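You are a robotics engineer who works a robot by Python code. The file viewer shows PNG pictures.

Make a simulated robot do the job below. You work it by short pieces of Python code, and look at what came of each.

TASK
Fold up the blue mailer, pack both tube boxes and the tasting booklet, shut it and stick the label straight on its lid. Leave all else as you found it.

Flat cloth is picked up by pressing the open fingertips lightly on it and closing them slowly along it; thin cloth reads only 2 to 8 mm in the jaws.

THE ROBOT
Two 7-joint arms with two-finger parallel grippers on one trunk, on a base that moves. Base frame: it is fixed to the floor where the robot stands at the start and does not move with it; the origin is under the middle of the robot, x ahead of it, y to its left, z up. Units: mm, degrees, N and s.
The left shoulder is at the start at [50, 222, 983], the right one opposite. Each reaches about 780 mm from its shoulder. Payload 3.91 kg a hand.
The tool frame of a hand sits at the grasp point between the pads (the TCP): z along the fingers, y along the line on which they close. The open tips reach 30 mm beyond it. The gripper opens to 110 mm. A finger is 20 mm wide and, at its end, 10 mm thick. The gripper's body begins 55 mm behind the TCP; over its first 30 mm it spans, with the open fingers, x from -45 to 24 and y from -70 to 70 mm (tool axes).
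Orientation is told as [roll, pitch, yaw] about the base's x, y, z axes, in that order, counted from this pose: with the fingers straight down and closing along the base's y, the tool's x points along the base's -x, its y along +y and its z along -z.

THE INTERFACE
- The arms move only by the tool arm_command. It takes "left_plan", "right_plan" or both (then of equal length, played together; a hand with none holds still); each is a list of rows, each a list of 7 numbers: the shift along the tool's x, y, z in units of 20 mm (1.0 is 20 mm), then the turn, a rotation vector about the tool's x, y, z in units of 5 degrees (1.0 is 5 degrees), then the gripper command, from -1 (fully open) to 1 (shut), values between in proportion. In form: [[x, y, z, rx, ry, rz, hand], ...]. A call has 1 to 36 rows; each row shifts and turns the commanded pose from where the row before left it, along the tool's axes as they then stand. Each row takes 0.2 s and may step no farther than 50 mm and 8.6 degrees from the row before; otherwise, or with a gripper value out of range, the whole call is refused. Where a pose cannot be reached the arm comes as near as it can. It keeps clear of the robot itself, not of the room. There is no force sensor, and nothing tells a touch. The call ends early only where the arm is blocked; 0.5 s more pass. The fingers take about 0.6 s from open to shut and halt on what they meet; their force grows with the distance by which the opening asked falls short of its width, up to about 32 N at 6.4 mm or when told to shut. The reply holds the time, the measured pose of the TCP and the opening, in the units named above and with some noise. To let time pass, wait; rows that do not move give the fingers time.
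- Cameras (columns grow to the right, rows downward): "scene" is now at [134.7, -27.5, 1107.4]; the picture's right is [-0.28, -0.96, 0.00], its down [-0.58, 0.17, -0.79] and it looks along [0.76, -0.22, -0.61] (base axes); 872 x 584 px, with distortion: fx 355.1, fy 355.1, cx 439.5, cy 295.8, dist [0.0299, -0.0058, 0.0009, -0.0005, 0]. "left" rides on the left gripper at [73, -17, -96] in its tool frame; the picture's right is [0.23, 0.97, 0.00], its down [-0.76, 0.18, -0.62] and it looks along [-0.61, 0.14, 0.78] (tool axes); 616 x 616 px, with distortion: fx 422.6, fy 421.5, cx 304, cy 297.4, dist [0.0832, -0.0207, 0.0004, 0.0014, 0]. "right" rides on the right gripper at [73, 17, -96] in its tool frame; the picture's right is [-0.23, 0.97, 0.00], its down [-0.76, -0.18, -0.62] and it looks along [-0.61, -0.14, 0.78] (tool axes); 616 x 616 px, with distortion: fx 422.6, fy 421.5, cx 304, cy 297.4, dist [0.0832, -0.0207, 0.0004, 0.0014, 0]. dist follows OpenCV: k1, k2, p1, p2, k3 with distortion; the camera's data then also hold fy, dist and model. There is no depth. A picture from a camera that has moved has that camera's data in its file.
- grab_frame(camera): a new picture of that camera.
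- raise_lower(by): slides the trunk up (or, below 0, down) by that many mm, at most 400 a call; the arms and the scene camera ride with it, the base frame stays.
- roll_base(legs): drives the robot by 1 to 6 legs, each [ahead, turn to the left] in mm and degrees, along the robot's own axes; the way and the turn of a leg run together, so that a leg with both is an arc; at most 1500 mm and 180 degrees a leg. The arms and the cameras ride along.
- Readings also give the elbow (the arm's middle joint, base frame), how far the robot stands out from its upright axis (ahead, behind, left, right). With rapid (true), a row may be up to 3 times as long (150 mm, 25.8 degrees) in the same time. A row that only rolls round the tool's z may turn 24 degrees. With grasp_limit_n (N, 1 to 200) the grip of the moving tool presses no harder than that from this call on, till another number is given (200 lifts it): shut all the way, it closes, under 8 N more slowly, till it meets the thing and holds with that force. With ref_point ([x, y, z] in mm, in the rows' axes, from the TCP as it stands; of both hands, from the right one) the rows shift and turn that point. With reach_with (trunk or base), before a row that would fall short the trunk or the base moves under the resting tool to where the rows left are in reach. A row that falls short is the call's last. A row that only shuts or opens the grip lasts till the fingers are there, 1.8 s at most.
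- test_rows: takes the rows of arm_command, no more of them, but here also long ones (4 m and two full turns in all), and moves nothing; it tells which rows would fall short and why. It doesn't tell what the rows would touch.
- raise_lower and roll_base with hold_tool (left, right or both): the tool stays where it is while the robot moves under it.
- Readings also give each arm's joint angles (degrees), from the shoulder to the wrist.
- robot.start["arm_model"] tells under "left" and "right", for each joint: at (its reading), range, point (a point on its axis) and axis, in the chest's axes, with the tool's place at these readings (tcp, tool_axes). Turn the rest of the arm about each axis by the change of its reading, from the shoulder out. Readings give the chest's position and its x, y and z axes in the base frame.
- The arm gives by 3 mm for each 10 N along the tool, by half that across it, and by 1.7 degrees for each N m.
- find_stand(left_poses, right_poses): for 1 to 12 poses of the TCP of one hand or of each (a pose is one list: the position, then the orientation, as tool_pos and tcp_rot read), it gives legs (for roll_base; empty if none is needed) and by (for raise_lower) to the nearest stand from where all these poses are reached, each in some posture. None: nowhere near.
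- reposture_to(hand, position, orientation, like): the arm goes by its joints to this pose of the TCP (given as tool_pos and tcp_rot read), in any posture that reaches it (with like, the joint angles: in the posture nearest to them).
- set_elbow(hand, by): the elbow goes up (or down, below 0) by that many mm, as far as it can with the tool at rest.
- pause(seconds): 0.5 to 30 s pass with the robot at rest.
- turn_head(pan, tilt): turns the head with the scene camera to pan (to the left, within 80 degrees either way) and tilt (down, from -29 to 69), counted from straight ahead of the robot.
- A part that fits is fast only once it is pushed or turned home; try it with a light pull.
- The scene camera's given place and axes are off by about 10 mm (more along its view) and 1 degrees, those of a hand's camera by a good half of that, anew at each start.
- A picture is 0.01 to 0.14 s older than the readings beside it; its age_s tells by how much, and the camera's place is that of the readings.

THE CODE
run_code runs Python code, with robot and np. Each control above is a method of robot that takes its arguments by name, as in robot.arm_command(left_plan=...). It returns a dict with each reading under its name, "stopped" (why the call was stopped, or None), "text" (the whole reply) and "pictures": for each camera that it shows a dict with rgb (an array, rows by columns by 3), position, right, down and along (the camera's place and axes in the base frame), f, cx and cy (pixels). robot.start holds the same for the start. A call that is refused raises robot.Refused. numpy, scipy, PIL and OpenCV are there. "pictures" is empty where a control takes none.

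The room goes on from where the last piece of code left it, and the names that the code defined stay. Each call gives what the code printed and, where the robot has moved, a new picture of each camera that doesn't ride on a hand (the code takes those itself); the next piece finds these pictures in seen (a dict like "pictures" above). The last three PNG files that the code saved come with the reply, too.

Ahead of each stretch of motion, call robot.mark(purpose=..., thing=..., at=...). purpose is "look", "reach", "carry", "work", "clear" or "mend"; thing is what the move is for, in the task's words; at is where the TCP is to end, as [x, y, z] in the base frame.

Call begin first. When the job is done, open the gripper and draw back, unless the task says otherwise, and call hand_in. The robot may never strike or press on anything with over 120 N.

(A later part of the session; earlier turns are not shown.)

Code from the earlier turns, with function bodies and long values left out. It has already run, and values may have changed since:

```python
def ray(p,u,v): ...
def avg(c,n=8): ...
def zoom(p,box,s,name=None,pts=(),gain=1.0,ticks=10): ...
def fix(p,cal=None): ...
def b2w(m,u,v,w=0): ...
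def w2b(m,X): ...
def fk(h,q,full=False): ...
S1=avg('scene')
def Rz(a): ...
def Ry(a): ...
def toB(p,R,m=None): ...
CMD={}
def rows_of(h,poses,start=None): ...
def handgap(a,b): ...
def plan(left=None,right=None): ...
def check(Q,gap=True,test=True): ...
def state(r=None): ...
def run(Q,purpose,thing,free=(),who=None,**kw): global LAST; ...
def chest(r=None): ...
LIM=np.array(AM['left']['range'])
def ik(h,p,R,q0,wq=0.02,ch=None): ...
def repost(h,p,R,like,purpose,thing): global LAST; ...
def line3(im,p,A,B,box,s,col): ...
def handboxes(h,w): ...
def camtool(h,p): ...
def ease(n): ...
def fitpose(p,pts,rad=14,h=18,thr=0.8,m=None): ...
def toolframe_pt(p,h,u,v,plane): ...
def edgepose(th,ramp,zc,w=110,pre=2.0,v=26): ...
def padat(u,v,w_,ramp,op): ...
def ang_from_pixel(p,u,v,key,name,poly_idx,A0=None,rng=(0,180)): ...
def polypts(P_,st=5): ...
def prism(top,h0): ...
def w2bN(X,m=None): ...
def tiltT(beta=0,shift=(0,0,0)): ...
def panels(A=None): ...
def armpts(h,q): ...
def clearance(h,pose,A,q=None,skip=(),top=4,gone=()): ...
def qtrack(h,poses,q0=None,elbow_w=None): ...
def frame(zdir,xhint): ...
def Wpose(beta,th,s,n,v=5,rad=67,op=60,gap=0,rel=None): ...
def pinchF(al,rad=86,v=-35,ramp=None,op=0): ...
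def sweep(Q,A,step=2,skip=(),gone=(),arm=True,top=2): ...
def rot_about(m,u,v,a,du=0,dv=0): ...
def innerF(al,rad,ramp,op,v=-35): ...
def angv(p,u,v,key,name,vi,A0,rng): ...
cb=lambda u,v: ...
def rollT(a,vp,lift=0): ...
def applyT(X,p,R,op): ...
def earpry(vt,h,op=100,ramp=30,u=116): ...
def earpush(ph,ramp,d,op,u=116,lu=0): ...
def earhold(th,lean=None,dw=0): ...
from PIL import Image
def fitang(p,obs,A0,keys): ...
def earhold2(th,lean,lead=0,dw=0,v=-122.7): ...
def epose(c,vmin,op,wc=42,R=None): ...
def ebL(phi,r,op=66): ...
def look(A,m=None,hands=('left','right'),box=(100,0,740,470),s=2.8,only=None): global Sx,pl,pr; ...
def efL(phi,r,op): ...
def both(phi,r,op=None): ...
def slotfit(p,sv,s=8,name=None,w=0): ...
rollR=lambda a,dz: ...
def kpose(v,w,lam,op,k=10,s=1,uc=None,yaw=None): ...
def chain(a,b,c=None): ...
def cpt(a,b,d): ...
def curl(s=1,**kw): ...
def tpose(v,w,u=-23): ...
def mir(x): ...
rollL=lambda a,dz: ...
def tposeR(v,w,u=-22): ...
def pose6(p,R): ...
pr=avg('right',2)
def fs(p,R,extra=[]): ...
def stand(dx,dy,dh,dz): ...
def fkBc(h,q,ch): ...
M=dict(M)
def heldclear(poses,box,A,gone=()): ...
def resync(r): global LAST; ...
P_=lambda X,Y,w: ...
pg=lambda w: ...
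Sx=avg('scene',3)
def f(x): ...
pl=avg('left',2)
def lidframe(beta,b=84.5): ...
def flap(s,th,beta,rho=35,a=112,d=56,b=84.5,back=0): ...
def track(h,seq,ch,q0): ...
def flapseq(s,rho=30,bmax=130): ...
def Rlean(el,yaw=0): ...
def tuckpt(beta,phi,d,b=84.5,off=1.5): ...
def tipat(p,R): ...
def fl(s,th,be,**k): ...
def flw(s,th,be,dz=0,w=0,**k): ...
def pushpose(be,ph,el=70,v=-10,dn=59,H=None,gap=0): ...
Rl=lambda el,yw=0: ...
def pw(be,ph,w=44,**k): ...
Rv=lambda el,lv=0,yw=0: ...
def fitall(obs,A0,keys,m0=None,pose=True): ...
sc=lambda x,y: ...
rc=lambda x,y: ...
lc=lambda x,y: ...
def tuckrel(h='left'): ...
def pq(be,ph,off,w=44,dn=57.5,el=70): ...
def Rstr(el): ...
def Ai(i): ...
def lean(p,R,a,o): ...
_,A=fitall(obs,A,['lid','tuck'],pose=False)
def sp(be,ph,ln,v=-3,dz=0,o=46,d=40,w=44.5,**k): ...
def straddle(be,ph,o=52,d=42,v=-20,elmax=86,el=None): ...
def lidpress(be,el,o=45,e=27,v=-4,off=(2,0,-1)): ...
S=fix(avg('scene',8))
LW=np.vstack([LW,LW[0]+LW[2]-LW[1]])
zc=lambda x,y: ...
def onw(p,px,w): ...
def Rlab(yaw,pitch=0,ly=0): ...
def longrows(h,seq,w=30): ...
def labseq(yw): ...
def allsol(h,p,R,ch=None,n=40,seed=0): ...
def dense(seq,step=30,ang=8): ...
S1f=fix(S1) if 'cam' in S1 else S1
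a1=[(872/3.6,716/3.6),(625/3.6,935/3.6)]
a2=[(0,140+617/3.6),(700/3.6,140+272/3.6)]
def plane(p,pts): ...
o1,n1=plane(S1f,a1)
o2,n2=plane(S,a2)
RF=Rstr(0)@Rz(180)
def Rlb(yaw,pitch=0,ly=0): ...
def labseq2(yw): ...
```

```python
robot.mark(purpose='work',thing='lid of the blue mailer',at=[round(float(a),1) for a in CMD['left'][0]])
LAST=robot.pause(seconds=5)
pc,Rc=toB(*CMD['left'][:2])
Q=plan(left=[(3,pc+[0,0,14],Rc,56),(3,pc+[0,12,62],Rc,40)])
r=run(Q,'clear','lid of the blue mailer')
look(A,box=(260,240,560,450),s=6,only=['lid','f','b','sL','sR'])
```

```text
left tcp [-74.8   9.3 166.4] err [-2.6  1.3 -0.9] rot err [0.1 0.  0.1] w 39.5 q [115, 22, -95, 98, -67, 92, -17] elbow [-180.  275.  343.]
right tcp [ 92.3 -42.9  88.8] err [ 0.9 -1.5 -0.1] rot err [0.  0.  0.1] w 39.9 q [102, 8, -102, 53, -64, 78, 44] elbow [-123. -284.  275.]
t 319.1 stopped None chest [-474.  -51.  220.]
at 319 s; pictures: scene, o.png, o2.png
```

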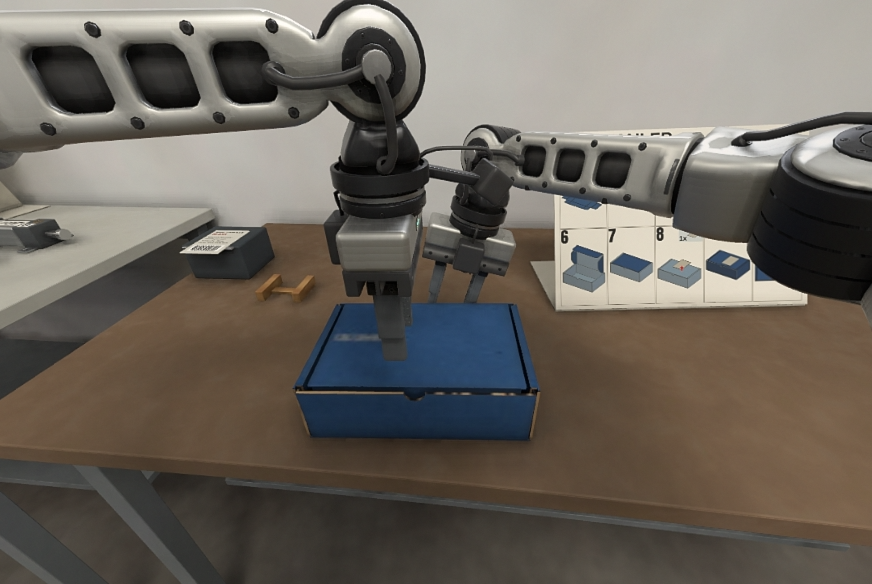

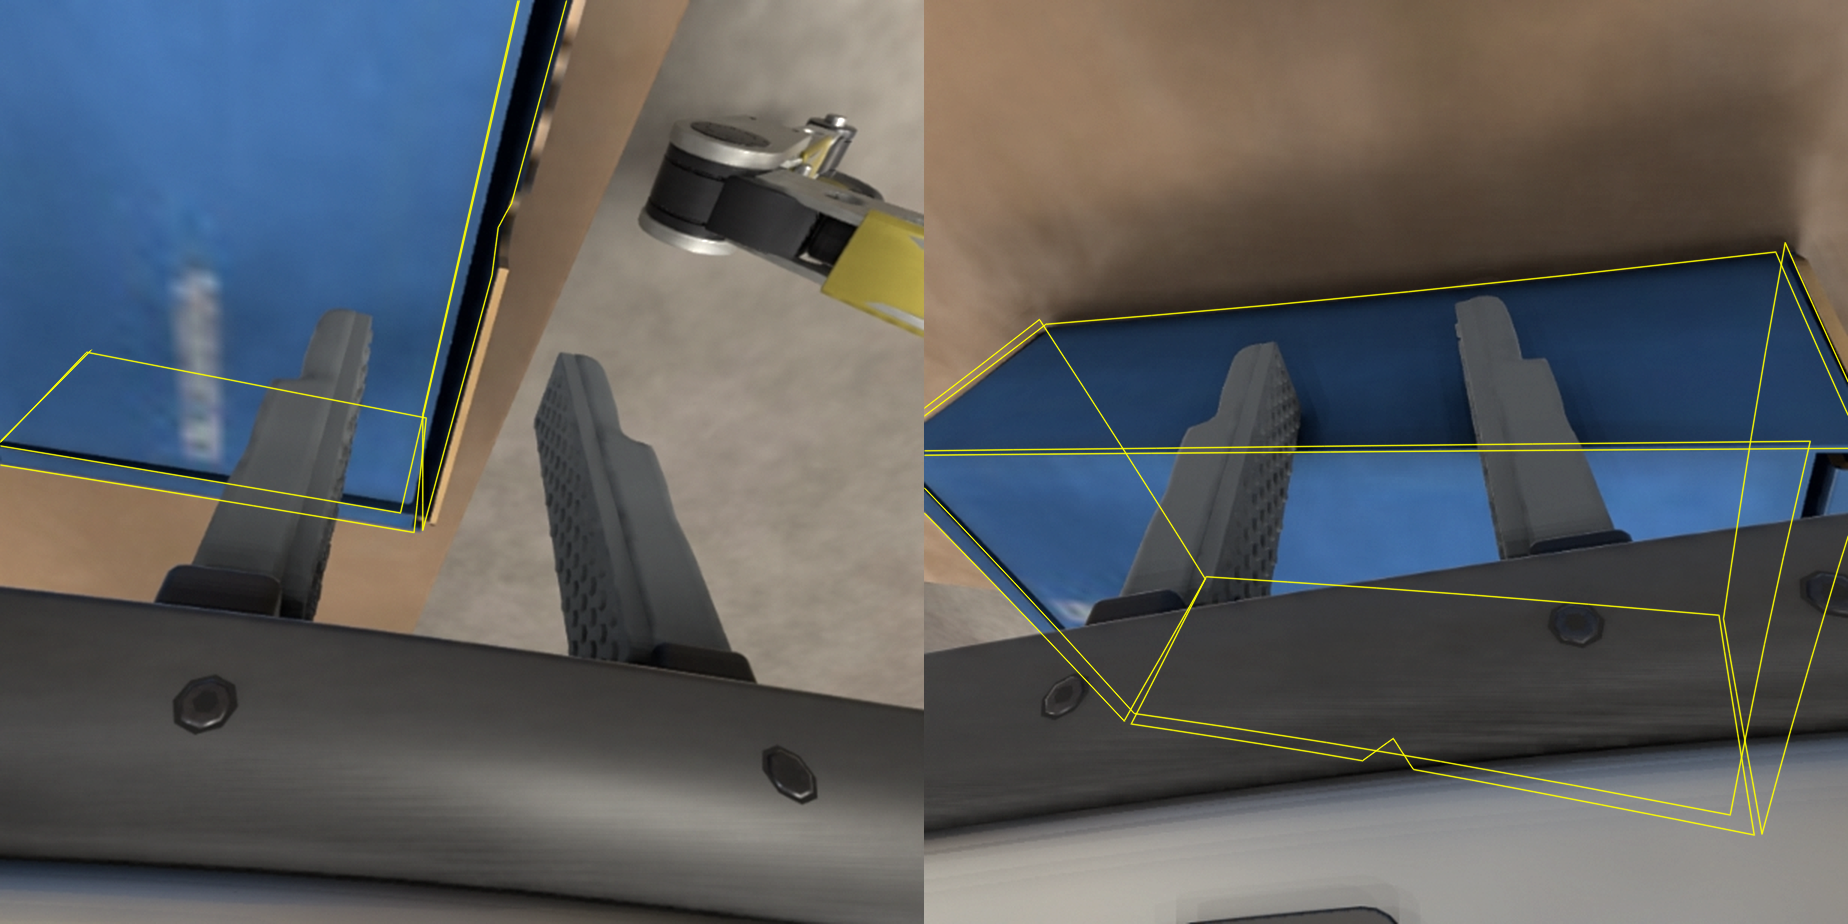

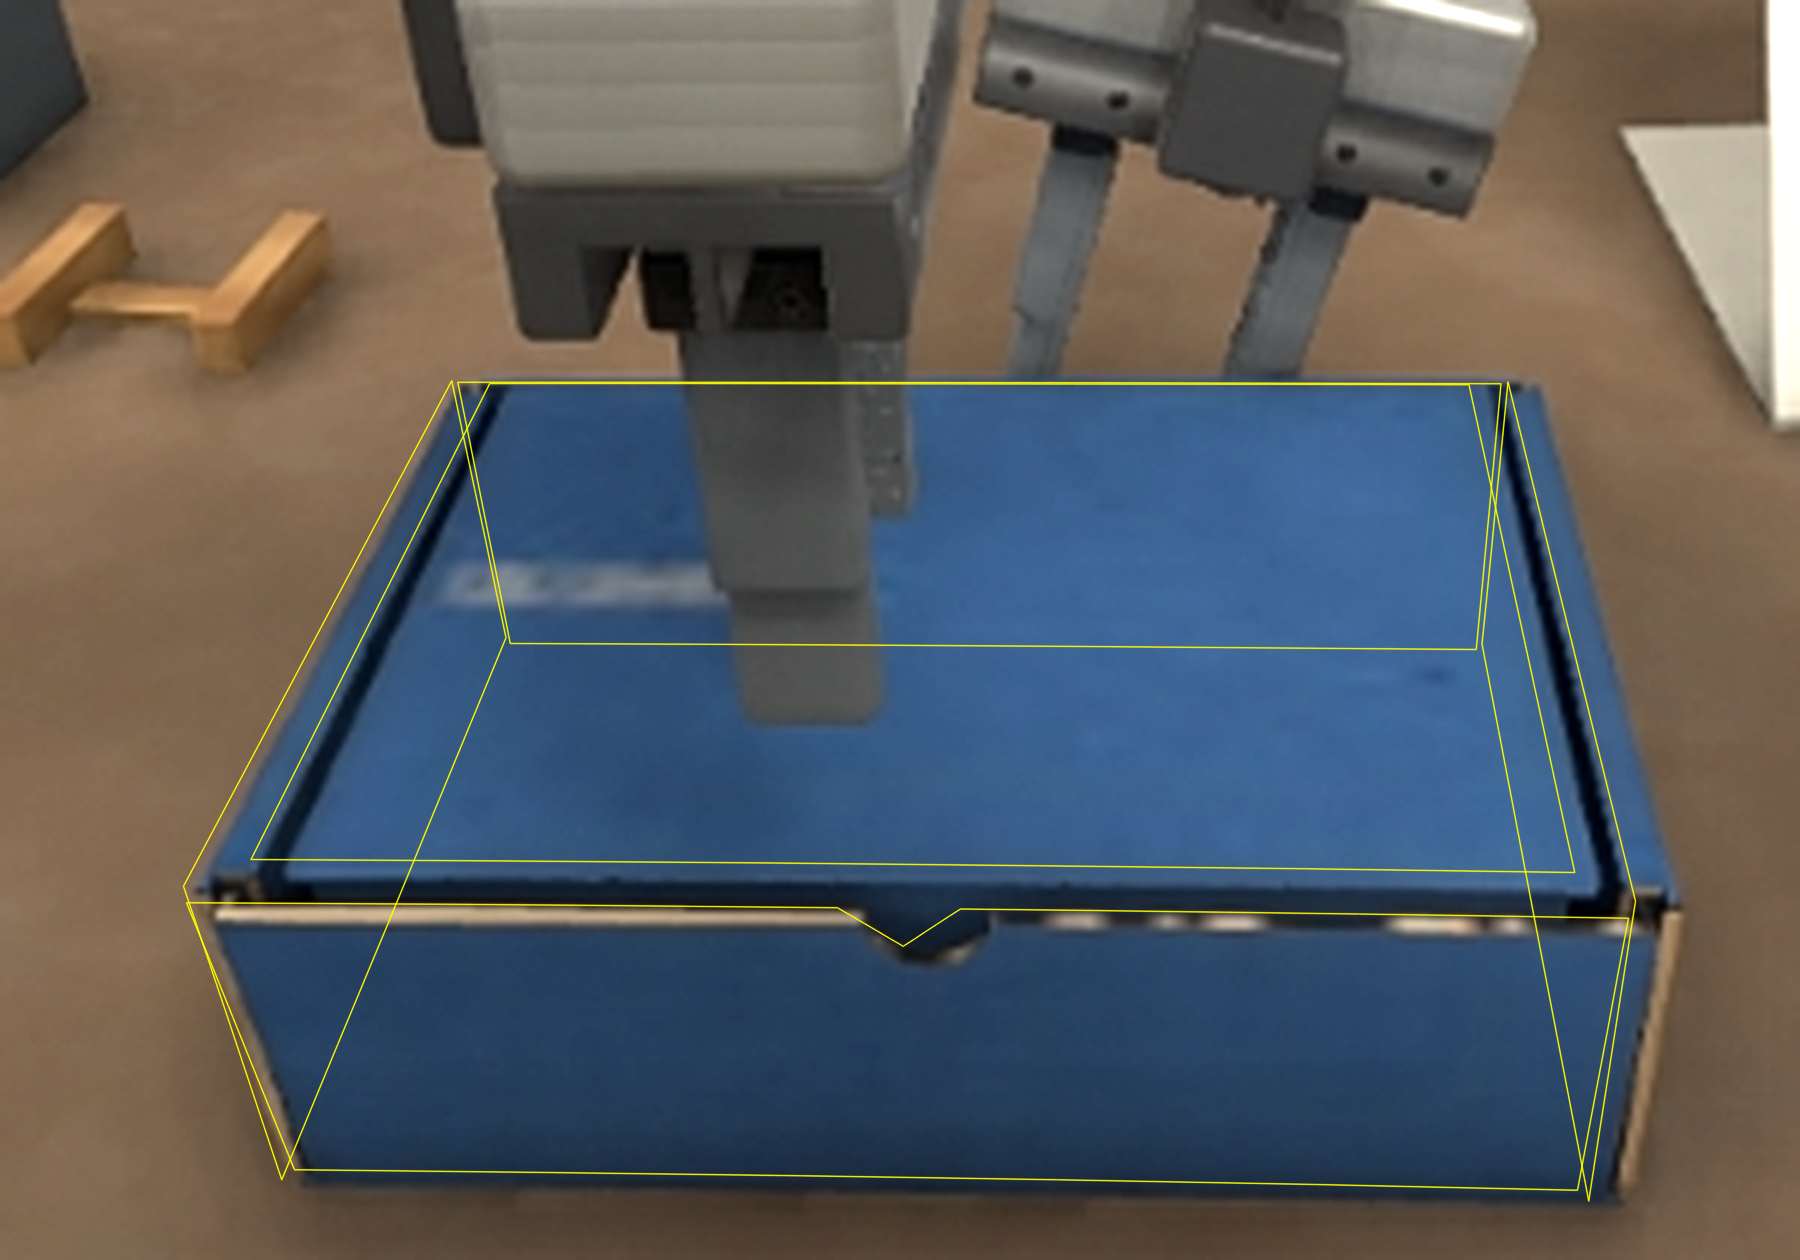

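```python
Sref=Sx; S=fix(Sx); Ll=fix(pl); Rr2=fix(pr); s6=lambda x,y:(260+x/6-.5,240+y/6-.5)
obs=[(S,'f',2,(0,0,1),s6(215,912)),(S,'f',6,(0,0,1),s6(1652,927)),(S,'f',1,(-1,0,-1),s6(305,1182)),(S,'f',0,(-1,0,-1),s6(1612,1200)),
(S,'lid',2,(0,0,1.5),s6(280,876)),(S,'lid',3,(0,0,1.5),s6(1600,889)),(S,'lid',1,(0,0,1.5),s6(505,385)),(S,'lid',0,(0,0,1.5),s6(1490,385)),
(Rr2,'b',1,(1,0,-1),rc(1045,322)),(Rr2,'b',0,(1,0,-1),rc(1786,250)),(Ll,'f',2,(0,0,1),lc(433,523)),(Ll,'lid',2,(0,0,1.5),lc(413,503))]
m3,A3=fitall(obs,A,['b','f','lid']); print(A3['b']+A3['lid'])
LW0=LW.copy(); M.update(m3); A=A3; print(w2bN(LW).round(1)); print(panels(A)['lid'].round(1))
YW=5; LY=-1.0
Lm=w2bN(LW); Lf=Lm[:2].mean(0)+[1,-1,0]
ppre,Rpre=tipat(Lf+[-62,-12,45],Rlb(YW,0,LY))
qe,e=ik('left',ppre,Rpre,[64,60,-70,78,-28,-18,20]); print(qe.round(),e,fkBc('left',qe,chest())[3].round())
qs=np.array(LAST['left_joint angles'],float); c,Ac=chest()
for t in np.linspace(0,1,11):
    q=qs+(qe-qs)*t; tt,Rq=fk('left',q); pw_,Rw_=c+Ac@tt,Ac@Rq
    print(round(t,1),w2b(M,pw_).round(),(Rz(-M['yaw'])@Rw_[:,2]).round(2),fkBc('left',q,chest())[3].round(),clearance('left',(pw_,Rw_,40),A,q,top=2))
```

```text
shift [-0.8 -3.1  0. ] yaw 0.26 {'b': np.float64(90.4), 'f': np.float64(84.7), 'lid': np.float64(91.1)} [-2.8  0.2  0.1 -0.5  0.6  0.4 -2.5 -0.  -2.2  1.3 -0.7  0.7 -1.5  0.1
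 -1.2 -0.   5.9  0.9  1.5 -2.6 -0.8  2.8 -1.6  0.7]
181.51815448114604
[[265.3 404.9  69.7]
 [267.9 479.5  69.7]
 [386.6 478.2  69.7]
 [384.1 403.5  69.7]]
[[  78.1 -115.5   77. ]
 [  78.1  115.5   77. ]
 [ -74.8  115.5   72.9]
 [ -74.8 -115.5   72.9]]
[ 59.  62. -64.  75. -36. -14.  24.] 0.011596390567226078 [-300.  437.  147.]
0.0 [-73.  11. 166.] [ 0.02  0.   -1.  ] [-176.  281.  340.] [(59, 'tip+1', 'f'), (63, 'tip-1', 'lid')]
0.1 [-56. -11. 162.] [-0.03 -0.28 -0.96] [-174.  300.  312.] [(54, 'tip-1', 'lid'), (55, 'tip+1', 'f')]
0.2 [-31. -24. 166.] [-0.03 -0.52 -0.85] [-175.  319.  285.] [(55, 'tip-1', 'lid'), (66, 'tip+1', 'lid')]
0.3 [  3. -23. 174.] [ 0.04 -0.72 -0.7 ] [-180.  337.  259.] [(61, 'tip-1', 'lid'), (78, 'fin-1', 'lid')]
0.4 [ 44.  -6. 183.] [ 0.17 -0.84 -0.52] [-189.  354.  234.] [(68, 'tip-1', 'b'), (68, 'tip-1', 'lid')]
0.5 [ 88.  29. 187.] [ 0.35 -0.87 -0.35] [-202.  371.  211.] [(76, 'rail', 'b'), (77, 'rail', 'dL')]
0.6 [131.  83. 184.] [ 0.54 -0.81 -0.21] [-217.  386.  191.] [(67, 'rail', 'sL'), (69, 'rail', 'b')]
0.7 [165. 153. 174.] [ 0.73 -0.68 -0.1 ] [-236.  400.  175.] [(78, 'bump', 'sL'), (79, 'bump', 'mL')]
0.8 [187. 237. 157.] [ 0.88 -0.47 -0.04] [-256.  414.  161.] [(103, 'body', 'table'), (103, 'rail', 'table')]
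0.9 [191. 330. 136.] [ 0.98 -0.21 -0.01] [-278.  426.  152.] [(82, 'body', 'table'), (82, 'rail', 'table')]
1.0 [176. 427. 115.] [ 1.    0.07 -0.  ] [-300.  437.  147.] [(63, 'body', 'table'), (63, 'rail', 'table')]
at 319 s; pictures: none, as the robot has not moved
```

```python
qe,e=ik('left',ppre,Rpre,[68,60,-75,78,-20,-20,15],wq=0.2); qe,e=ik('left',ppre,Rpre,qe); print(qe.round(),e)
qc=np.array([112,66,-88,100,-62,70,-5.])
def bez(t): return (1-t)**2*qs+2*t*(1-t)*qc+t*t*qe
poses=[]
for t in np.linspace(0,1,15)[1:]:
    q=bez(t); tt,Rq=fk('left',q); pw_,Rw_=c+Ac@tt,Ac@Rq; poses.append((pw_,Rw_,30))
    print(round(t,2),q.round(),w2b(M,pw_).round(),(Rz(-M['yaw'])@Rw_[:,2]).round(2),clearance('left',(pw_,Rw_,40),A,q,top=1),handgap((pw_,Rw_,40),CMD['right']))
print(np.round([np.linalg.norm(np.array(x)[:3])*20 for x in rows_of('left',poses)]),np.round([np.linalg.norm(np.array(x)[3:6])*5 for x in rows_of('left',poses)]))
```

```text
[ 58.  62. -62.  75. -36. -13.  22.] 0.003386430065734872
0.07 [115.  28. -94.  98. -66.  88. -15.] [-59.  28. 175.] [ 0.03 -0.12 -0.99] [(67, 'tip+1', 'f')] (61, 'cam', 'wrist')
0.14 [113.  34. -92.  98. -65.  84. -13.] [-45.  43. 183.] [ 0.04 -0.24 -0.97] [(75, 'tip+1', 'f')] (46, 'cam', 'wrist')
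0.21 [112.  39. -91.  98. -64.  79. -11.] [-31.  56. 190.] [ 0.07 -0.37 -0.93] [(81, 'tip-1', 'lid')] (66, 'cam', 'wrist')
0.29 [109.  43. -89.  97. -62.  74.  -9.] [-14.  68. 196.] [ 0.12 -0.49 -0.87] [(87, 'tip-1', 'lid')] (78, 'tip-1', 'rail')
0.36 [107.  47. -88.  96. -61.  68.  -6.] [  4.  80. 203.] [ 0.18 -0.6  -0.78] [(92, 'tip-1', 'lid')] (80, 'tip-1', 'body')
0.43 [103.  51. -86.  95. -59.  62.  -4.] [ 25.  95. 210.] [ 0.25 -0.69 -0.68] [(98, 'tip-1', 'dL')] (81, 'tip+1', 'body')
0.5 [ 99.  54. -83.  93. -57.  55.  -1.] [ 48. 112. 217.] [ 0.35 -0.75 -0.57] [(102, 'tip-1', 'b')] (86, 'tip+1', 'body')
0.57 [ 95.  57. -81.  91. -54.  47.   2.] [ 73. 135. 221.] [ 0.45 -0.77 -0.44] [(108, 'tip-1', 'b')] (106, 'tip+1', 'body')
0.64 [ 90.  59. -78.  89. -52.  38.   5.] [100. 165. 223.] [ 0.57 -0.76 -0.32] [(121, 'tip-1', 'sL')] (136, 'tip+1', 'body')
0.71 [ 85.  60. -76.  87. -49.  29.   8.] [126. 202. 219.] [ 0.7  -0.69 -0.2 ] [(144, 'tip-1', 'sL')] (175, 'tip+1', 'body')
0.79 [ 79.  61. -73.  84. -46.  20.  11.] [150. 247. 209.] [ 0.81 -0.57 -0.1 ] [(142, 'elbow', 'table')] (227, 'tip+1', 'body')
0.86 [ 72.  62. -69.  82. -43.   9.  15.] [170. 300. 189.] [ 0.92 -0.4  -0.03] [(126, 'elbow', 'table')] (281, 'bump', 'rail')
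0.93 [ 65.  62. -66.  78. -39.  -2.  19.] [180. 361. 158.] [ 0.98 -0.18  0.01] [(102, 'body', 'table')] (325, 'bump', 'rail')
1.0 [ 58.  62. -62.  75. -36. -13.  22.] [176. 427. 115.] [ 1.    0.07 -0.  ] [(63, 'body', 'table')] (374, 'wrist', 'rail')
[22. 22. 21. 21. 23. 26. 30. 34. 40. 46. 52. 60. 69. 79.] [10. 10. 10. 11. 12. 12. 13. 13. 14. 15. 15. 16. 17. 17.]
at 319 s; pictures: none, as the robot has not moved
```

```python
pm,Rm_=tipat((70,270,150),Rz(-12)@Rlean(52))
Q=plan(left=[(13,pm,Rm_,30)]); check(Q); sweep(Q,A,step=1)
qm=qtrack('left',Q['left'])[-1][0]; print(qm.round())
for t in np.linspace(0,1,9):
    q=qm+(qe-qm)*t; tt,Rq=fk('left',q); pw_,Rw_=c+Ac@tt,Ac@Rq
    print(round(t,2),w2b(M,pw_).round(),(Rz(-M['yaw'])@Rw_[:,2]).round(2),fkBc('left',q,chest())[3].round(),clearance('left',(pw_,Rw_,30),A,q,top=2))
```

```text
left 13 max step 33.4 mm 6.6 deg
hand gap ((53, 'cam', 'wrist'), 2) end ((240, 'rail', 'rail'), 12)
every row is in reach
left [(57, 'tip+1', 'f', 2), (58, 'tip+1', 'iL', 5), (58, 'tip+1', 'sL', 5), (59, 'tip+1', 'efL', 5), (59, 'tip+1', 'mL', 5), (61, 'tip+1', 'lid', 3), (61, 'tip+1', 'tuck', 2), (63, 'tip-1', 'iL', 4)] q_end [ 114.   65. -100.  102.  -94.   64.   25.]
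[ 114.   65. -100.  102.  -94.   64.   25.]
0.0 [ 52. 274. 174.] [ 0.6  -0.13 -0.79] [-306.  445.  273.] [(139, 'tip+1', 'mL'), (139, 'tip+1', 'sL')]
0.12 [ 71. 249. 169.] [ 0.62 -0.31 -0.72] [-299.  444.  259.] [(114, 'tip+1', 'mL'), (115, 'tip+1', 'sL')]
0.25 [ 90. 234. 170.] [ 0.66 -0.45 -0.6 ] [-293.  443.  244.] [(108, 'tip+1', 'sL'), (109, 'tip+1', 'mL')]
0.38 [111. 232. 174.] [ 0.71 -0.53 -0.46] [-290.  442.  228.] [(122, 'tip+1', 'sL'), (123, 'tip+1', 'b')]
0.5 [133. 244. 178.] [ 0.78 -0.54 -0.3 ] [-288.  440.  212.] [(142, 'rail', 'table'), (146, 'body', 'table')]
0.62 [154. 271. 177.] [ 0.86 -0.48 -0.16] [-288.  439.  195.] [(130, 'rail', 'table'), (131, 'body', 'table')]
0.75 [170. 313. 167.] [ 0.94 -0.35 -0.06] [-290.  438.  178.] [(114, 'body', 'table'), (114, 'rail', 'table')]
0.88 [179. 366. 147.] [ 0.99 -0.16 -0.  ] [-294.  437.  161.] [(92, 'body', 'table'), (92, 'rail', 'table')]
1.0 [176. 427. 115.] [ 1.    0.07 -0.  ] [-300.  436.  145.] [(63, 'body', 'table'), (63, 'rail', 'table')]
at 319 s; pictures: scene
```

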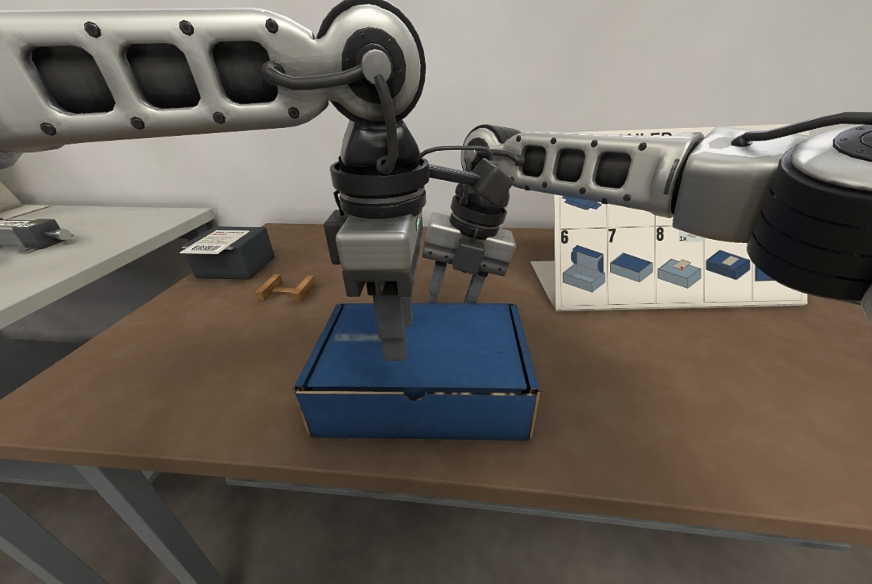

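```python
qmid=np.array([98,62,-88,92,-62,48,8.]); tt,Rq=fk('left',qmid); pm,Rm_=toB(c+Ac@tt,Ac@Rq); print(pm.round(),Rm_.round(2))
Q=plan(left=[(13,pm,Rm_,30)]); check(Q); sweep(Q,A,step=1)
qm=qtrack('left',Q['left'])[-1][0]; print(qm.round())
for t in np.linspace(0,1,9):
    q=qm+(qe-qm)*t; tt,Rq=fk('left',q); pw_,Rw_=c+Ac@tt,Ac@Rq
    print(round(t,2),w2b(M,pw_).round(),(Rz(-M['yaw'])@Rw_[:,2]).round(2),clearance('left',(pw_,Rw_,30),A,q,top=1))
```

```text
[ 78. 197. 181.] [[ 0.75 -0.39  0.53]
 [ 0.04 -0.77 -0.63]
 [ 0.66  0.5  -0.57]]
left 13 max step 27.5 mm 7.1 deg
hand gap ((45, 'cam', 'wrist'), 2) end ((160, 'tip+1', 'rail'), 12)
every row is in reach
left [(59, 'tip+1', 'f', 0), (62, 'tip-1', 'iL', 6), (62, 'tip-1', 'sL', 6), (63, 'tip+1', 'tuck', 1), (63, 'tip-1', 'lid', 0), (63, 'tip-1', 'mL', 6), (64, 'tip+1', 'lid', 1), (64, 'tip-1', 'dL', 5)] q_end [100.  62. -90.  92. -61.  47.   7.]
[100.  62. -90.  92. -61.  47.   7.]
0.0 [ 78. 197. 181.] [ 0.53 -0.63 -0.57] [(96, 'tip+1', 'sL')]
0.12 [ 99. 202. 184.] [ 0.6  -0.66 -0.45] [(108, 'tip+1', 'sL')]
0.25 [120. 215. 185.] [ 0.68 -0.65 -0.34] [(125, 'tip-1', 'sL')]
0.38 [139. 235. 184.] [ 0.76 -0.6  -0.24] [(143, 'rail', 'table')]
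0.5 [157. 263. 180.] [ 0.84 -0.52 -0.15] [(131, 'rail', 'table')]
0.62 [170. 297. 171.] [ 0.91 -0.4  -0.08] [(118, 'rail', 'table')]
0.75 [179. 336. 157.] [ 0.96 -0.26 -0.03] [(102, 'body', 'table')]
0.88 [181. 380. 138.] [ 0.99 -0.1  -0.  ] [(84, 'body', 'table')]
1.0 [176. 427. 115.] [ 1.    0.07 -0.  ] [(63, 'body', 'table')]
at 319 s; pictures: scene
```

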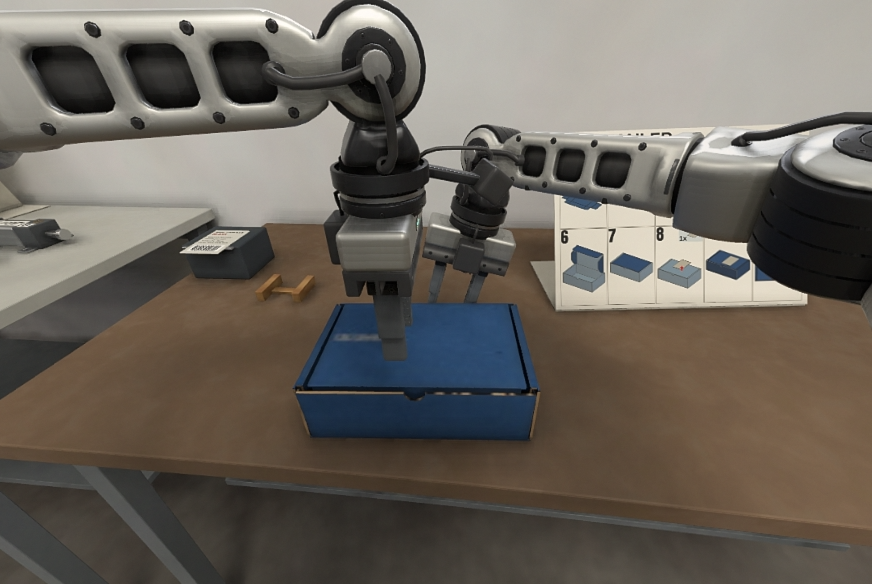

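```python
r=run(Q,'reach','label')
if not r['stopped']:
    r=repost('left',ppre,Rpre,[62,62,-68,75,-36,-15,26],'reach','label')
Sx=avg('scene',3); pl=avg('left',3); Ll=fix(pl)
im=zoom(Ll,(0,0,616,616),2.2,gain=1.3)
for i in range(4): line3(im,Ll,LW[i],LW[(i+1)%4],(0,0,616,616),2.2,(255,255,0))
Image.fromarray(im).save('z.png')
```

```text
left tcp [ 78.3 197.  179.8] err [ 0.3 -0.1 -0.9] rot err [-0.4 -0.1  0. ] w 30.4 q [100, 62, -91, 92, -60, 47, 7] elbow [-281.  439.  247.]
right tcp [ 93.  -40.2  88.9] err [ 0.9 -1.5 -0. ] rot err [0.  0.  0.1] w 39.9 q [102, 8, -102, 53, -64, 78, 44] elbow [-124. -281.  275.]
t 322.3 stopped None chest [-473.  -45.  220.]
left tcp [175.5 427.4 114.5] err [-0.2  0.3 -0.2] rot err [-0.1 -0.   0.1] w 30.4 q [58, 62, -63, 75, -36, -14, 24] elbow [-297.  434.  146.]
right tcp [ 93.  -40.2  88.9] err [ 0.9 -1.5 -0. ] rot err [0.  0.  0.1] w 39.9 q [101, 8, -103, 53, -64, 77, 44] elbow [-126. -280.  276.]
t 324.5 stopped None chest [-473.  -45.  223.]
at 324 s; pictures: scene, z.png
```

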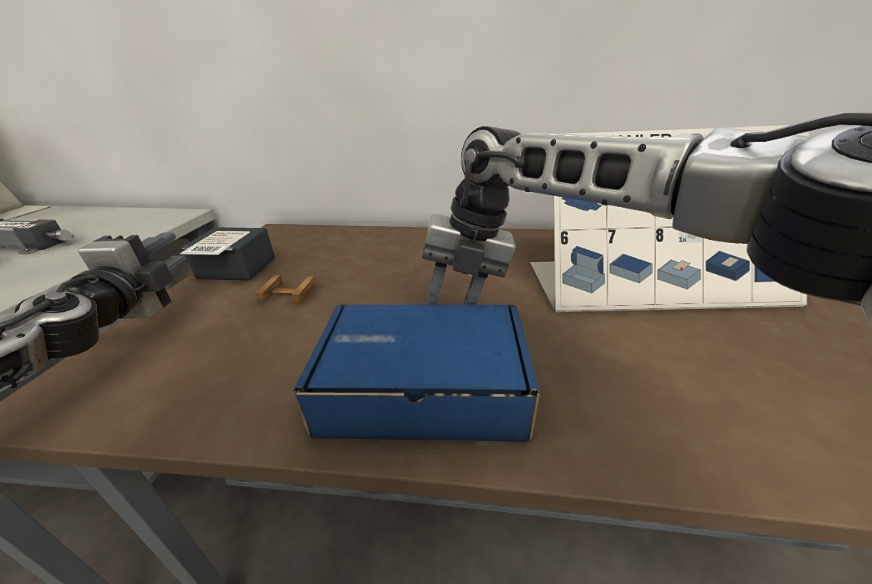

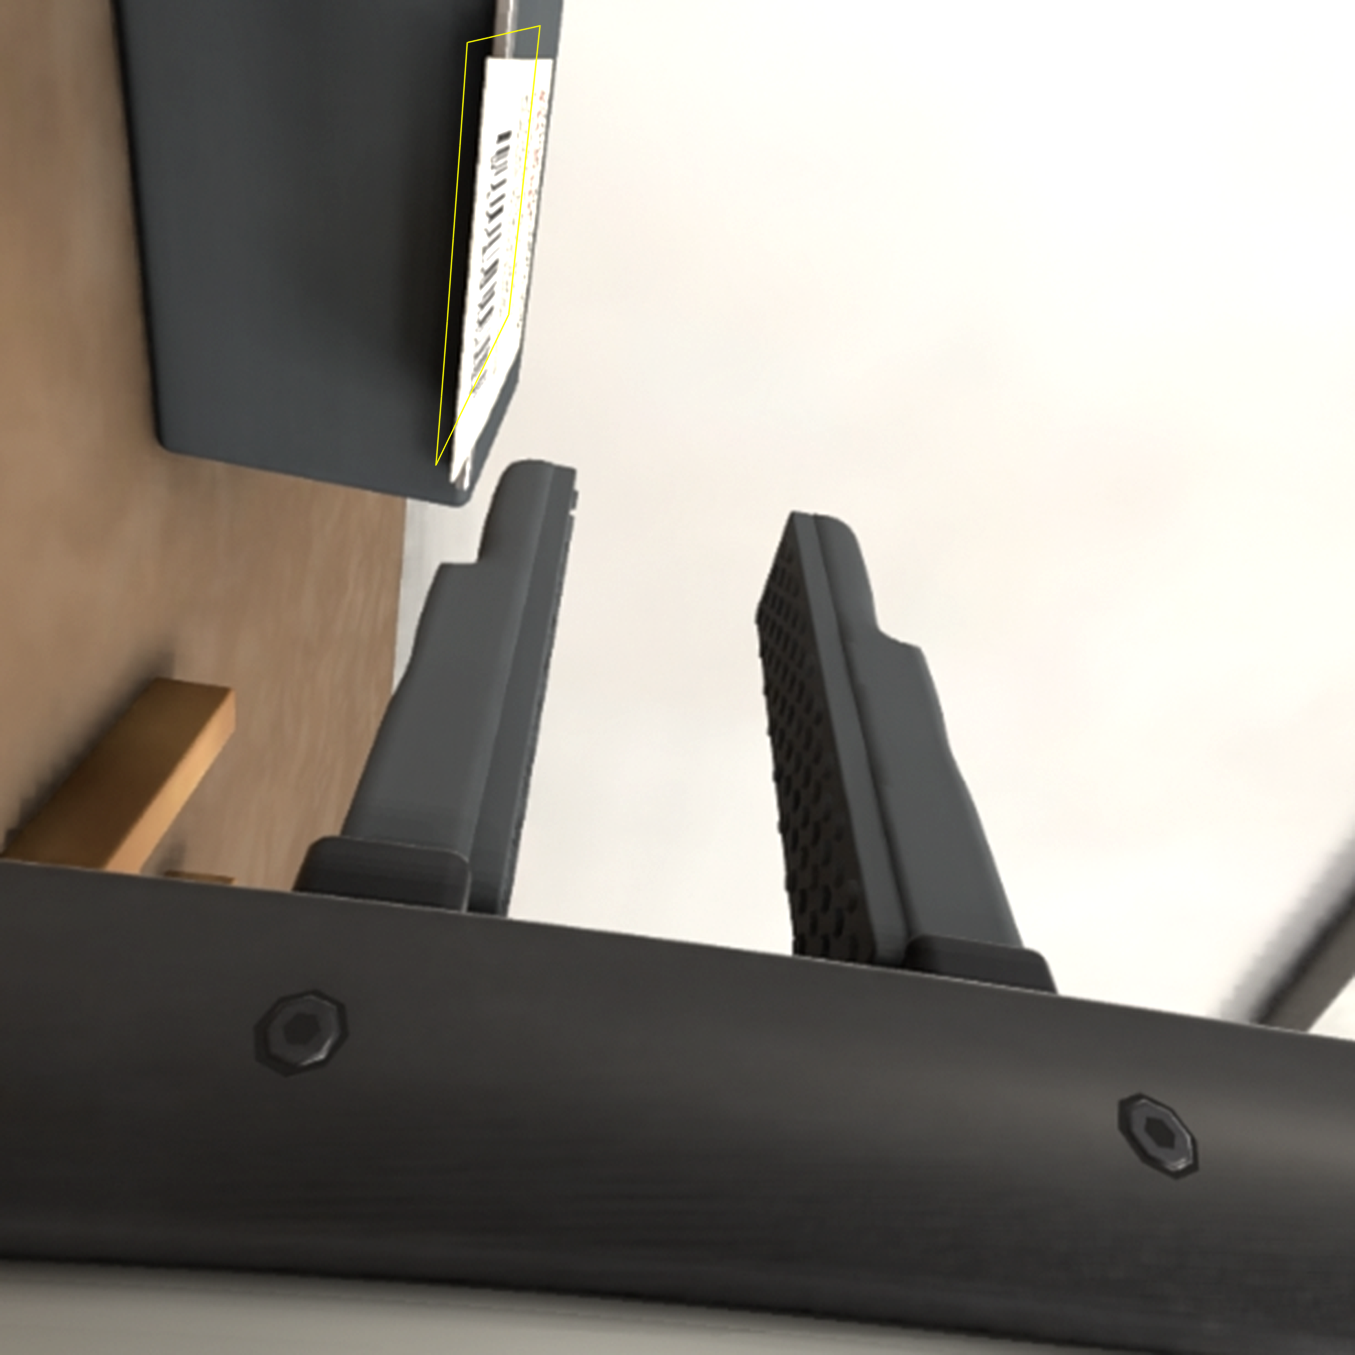

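```python
Sr=fix(Sref); l2=lambda x,y:(x/2.2-.5,y/2.2-.5)
cs=dict(FR=(zc(686,491),l2(449,483)),FL=(zc(296,484),l2(486,58)),BL=(zc(661,251),l2(552,60)),BR=(zc(1001,260),l2(520,348)))
def tri2(rays,wts=None):
    Am=np.zeros((3,3)); b=np.zeros(3)
    for i,(o,d) in enumerate(rays):
        d=d/np.linalg.norm(d); P_=(np.eye(3)-np.outer(d,d))*(wts[i] if wts else 1); Am+=P_; b+=P_@o
    x=np.linalg.solve(Am,b); return x,[round(float(np.linalg.norm(np.cross(x-o,d/np.linalg.norm(d)))),1) for o,d in rays]
LT={}
for k,(a,b) in cs.items():
    x,res=tri2([ray(Sr,*a),ray(Ll,*b)],[1,9]); LT[k]=w2b(M,x); print(k,LT[k].round(1),res)
print(np.linalg.norm(LT['FR']-LT['FL']),np.linalg.norm(LT['FL']-LT['BL']),np.linalg.norm(LT['FR']-LT['BR']))
print('disp bottom FR',onw(Ll,l2(160,443),-2).round(1), w2b(M,Ll['position']).round(1))
zoom(Ll,(180,0,280,240),7,'z.png',gain=1.0);
```

```text
FR [264.4 401.7  72.6] [2.1, 0.2]
FL [267.8 478.   72.7] [2.2, 0.2]
BL [380.  471.9  74.3] [1.0, 0.1]
BR [376.  396.5  74.8] [2.3, 0.3]
76.42601009704467 112.4182403799061 111.78461849373038
disp bottom FR [302.2 378.1  -2. ] [ 79.3 494.3  99.3]
at 324 s; pictures: z.png
```

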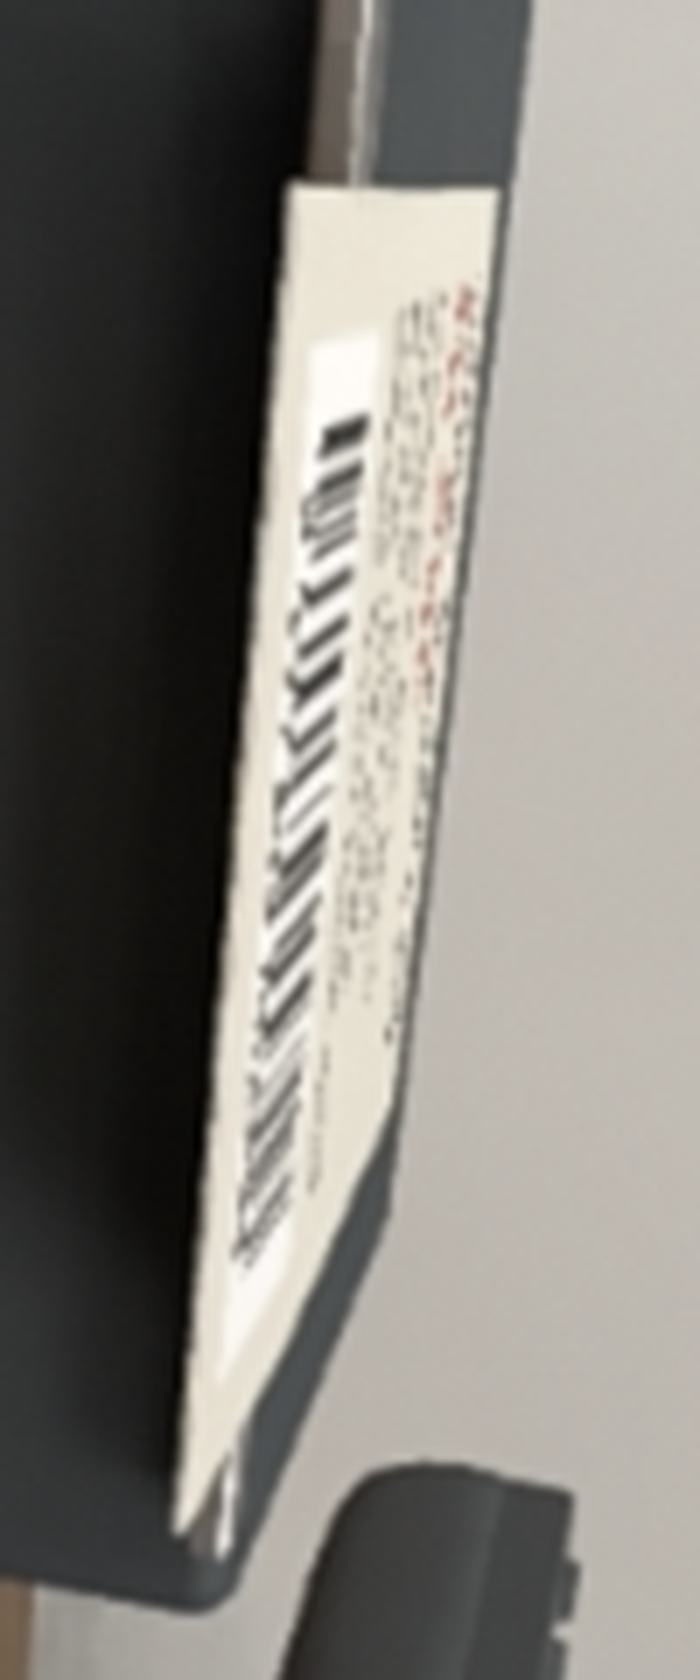

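```python
LY=-2.7; Lf=(LT['FR']+LT['FL'])/2; eL=Rz(LY)@[1,0,0]
def lseq(yw):
    R=Rlb(yw,0,LY)
    return [tipat(Lf-12*eL,R),tipat(Lf+17*eL,R),tipat(Lf-30*eL+[0,0,25],R),tipat((170,380,125),Rlb(yw)),tipat((90,200,140),Rlb(yw)),tipat((0,60,135),Rlb(yw,2)),tipat((-39,0,120),Rlb(yw,4)),tipat((-39,0,93),Rlb(yw,8)),tipat((-75,-4,100),Rlb(yw,8))]
for yw in(0,3,6,9):
    print(yw,robot.test_rows(left_plan=longrows('left',lseq(yw)))['text'][:400])
    D,idx=dense([toB(*CMD['left'][:2])]+lseq(yw),step=15); T=track('left',D,chest(),LAST['left_joint angles']); print([T[i] for i in(idx[1],idx[2],idx[3],idx[5],idx[8],idx[9])])
```

```text
0 every row is in reach
[([50, 39, -24, 44, -49, 18, 2], 0), ([62, 30, -19, 22, -48, 26, -12], 0), ([49, 47, -33, 55, -48, 11, 13], 0), ([56, 61, -68, 124, -17, -58, -2], 0), ([50, 21, -83, 134, -30, -105, -17], 0), ([49, 18, -86, 138, -34, -112, -20], 0)]
3 every row is in reach
[([49, 39, -25, 47, -52, 12, 6], 0), ([58, 31, -18, 29, -51, 20, -7], 0), ([49, 49, -38, 58, -49, 5, 17], 0), ([56, 59, -69, 124, -17, -63, -3], 0), ([51, 19, -83, 132, -31, -108, -17], 0), ([46, 15, -84, 136, -38, -114, -24], 0)]
6 every row is in reach
[([48, 40, -28, 50, -56, 6, 13], 0), ([56, 30, -18, 34, -56, 14, -3], 0), ([52, 51, -45, 60, -46, -2, 20], 0), ([56, 57, -69, 124, -18, -67, -4], 0), ([51, 16, -84, 130, -32, -112, -18], 0), ([42, 12, -81, 134, -43, -114, -28], 0)]
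9 every row is in reach
[([50, 42, -36, 52, -60, -1, 23], 0), ([54, 30, -18, 37, -62, 9, 4], 0), ([54, 52, -52, 62, -41, -9, 18], 0), ([56, 54, -68, 123, -18, -72, -5], 0), ([48, 13, -82, 128, -36, -113, -21], 0), ([39, 9, -79, 132, -47, -114, -32], 0)]
at 324 s; pictures: scene
```

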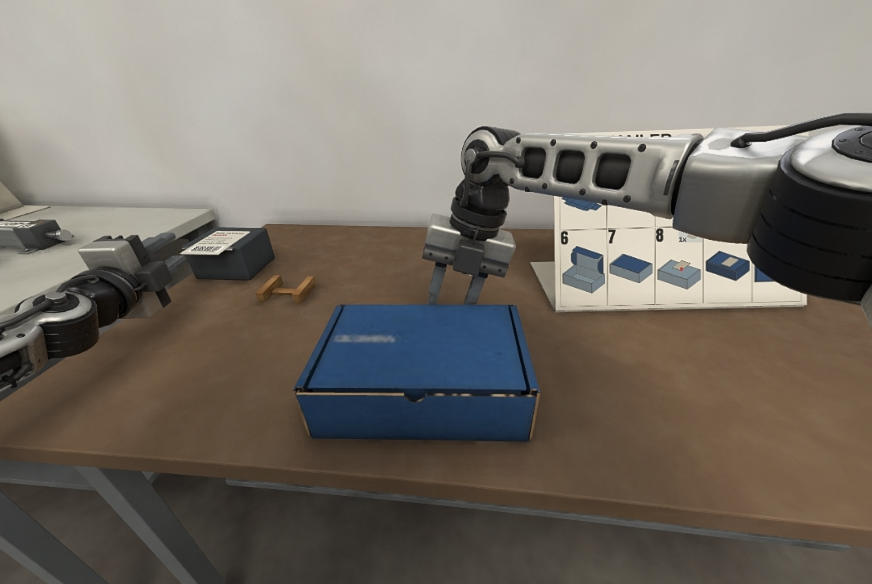

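```python
YW=2; Rp=Rlb(YW,0,LY)
Q=plan(left=[(3,*tipat(Lf-32*eL+[0,-1,6],Rp),26),(3,*tipat(Lf-8*eL,Rp),26)]); check(Q); sweep(Q,A,step=1)
r=run(Q,'reach','label')
Lprev=Ll; pl=avg('left',3); Ll=fix(pl); Sx=avg('scene',4)
LW=np.array([b2w(M,*LT[k]) for k in('FR','FL','BL','BR')])
im=zoom(Ll,(0,0,616,616),2.2,gain=1.3)
for i in range(4): line3(im,Ll,LW[i],LW[(i+1)%4],(0,0,616,616),2.2,(255,255,0))
Image.fromarray(im).save('z.png'); zoom(fix(Sx),(100,200,300,330),8,'z0.png',gain=1.3);
```

```text
left 6 max step 21.3 mm 1.6 deg
hand gap ((381, 'wrist', 'rail'), 0) end ((399, 'bump', 'tip-1'), 5)
every row is in reach
left [(21, 'body', 'table', 4), (21, 'rail', 'table', 4), (28, 'wrist', 'table', 4), (35, 'fore', 'table', 4)] q_end [  72.   48.  -89.   44. -112.  -18.  111.]
left tcp [227.4 441.9  74. ] err [-0.7  1.3  1.4] rot err [ 0.   0.2 -0.1] w 26.5 q [50, 36, -20, 44, -60, 16, 8] elbow [-236.  351.   76.]
right tcp [ 93.  -40.2  88.9] err [ 0.9 -1.5 -0. ] rot err [0.  0.  0.1] w 39.9 q [101, 8, -103, 53, -64, 77, 44] elbow [-126. -280.  276.]
t 326.1 stopped None chest [-473.  -45.  223.]
at 326 s; pictures: scene, z.png, z0.png
```

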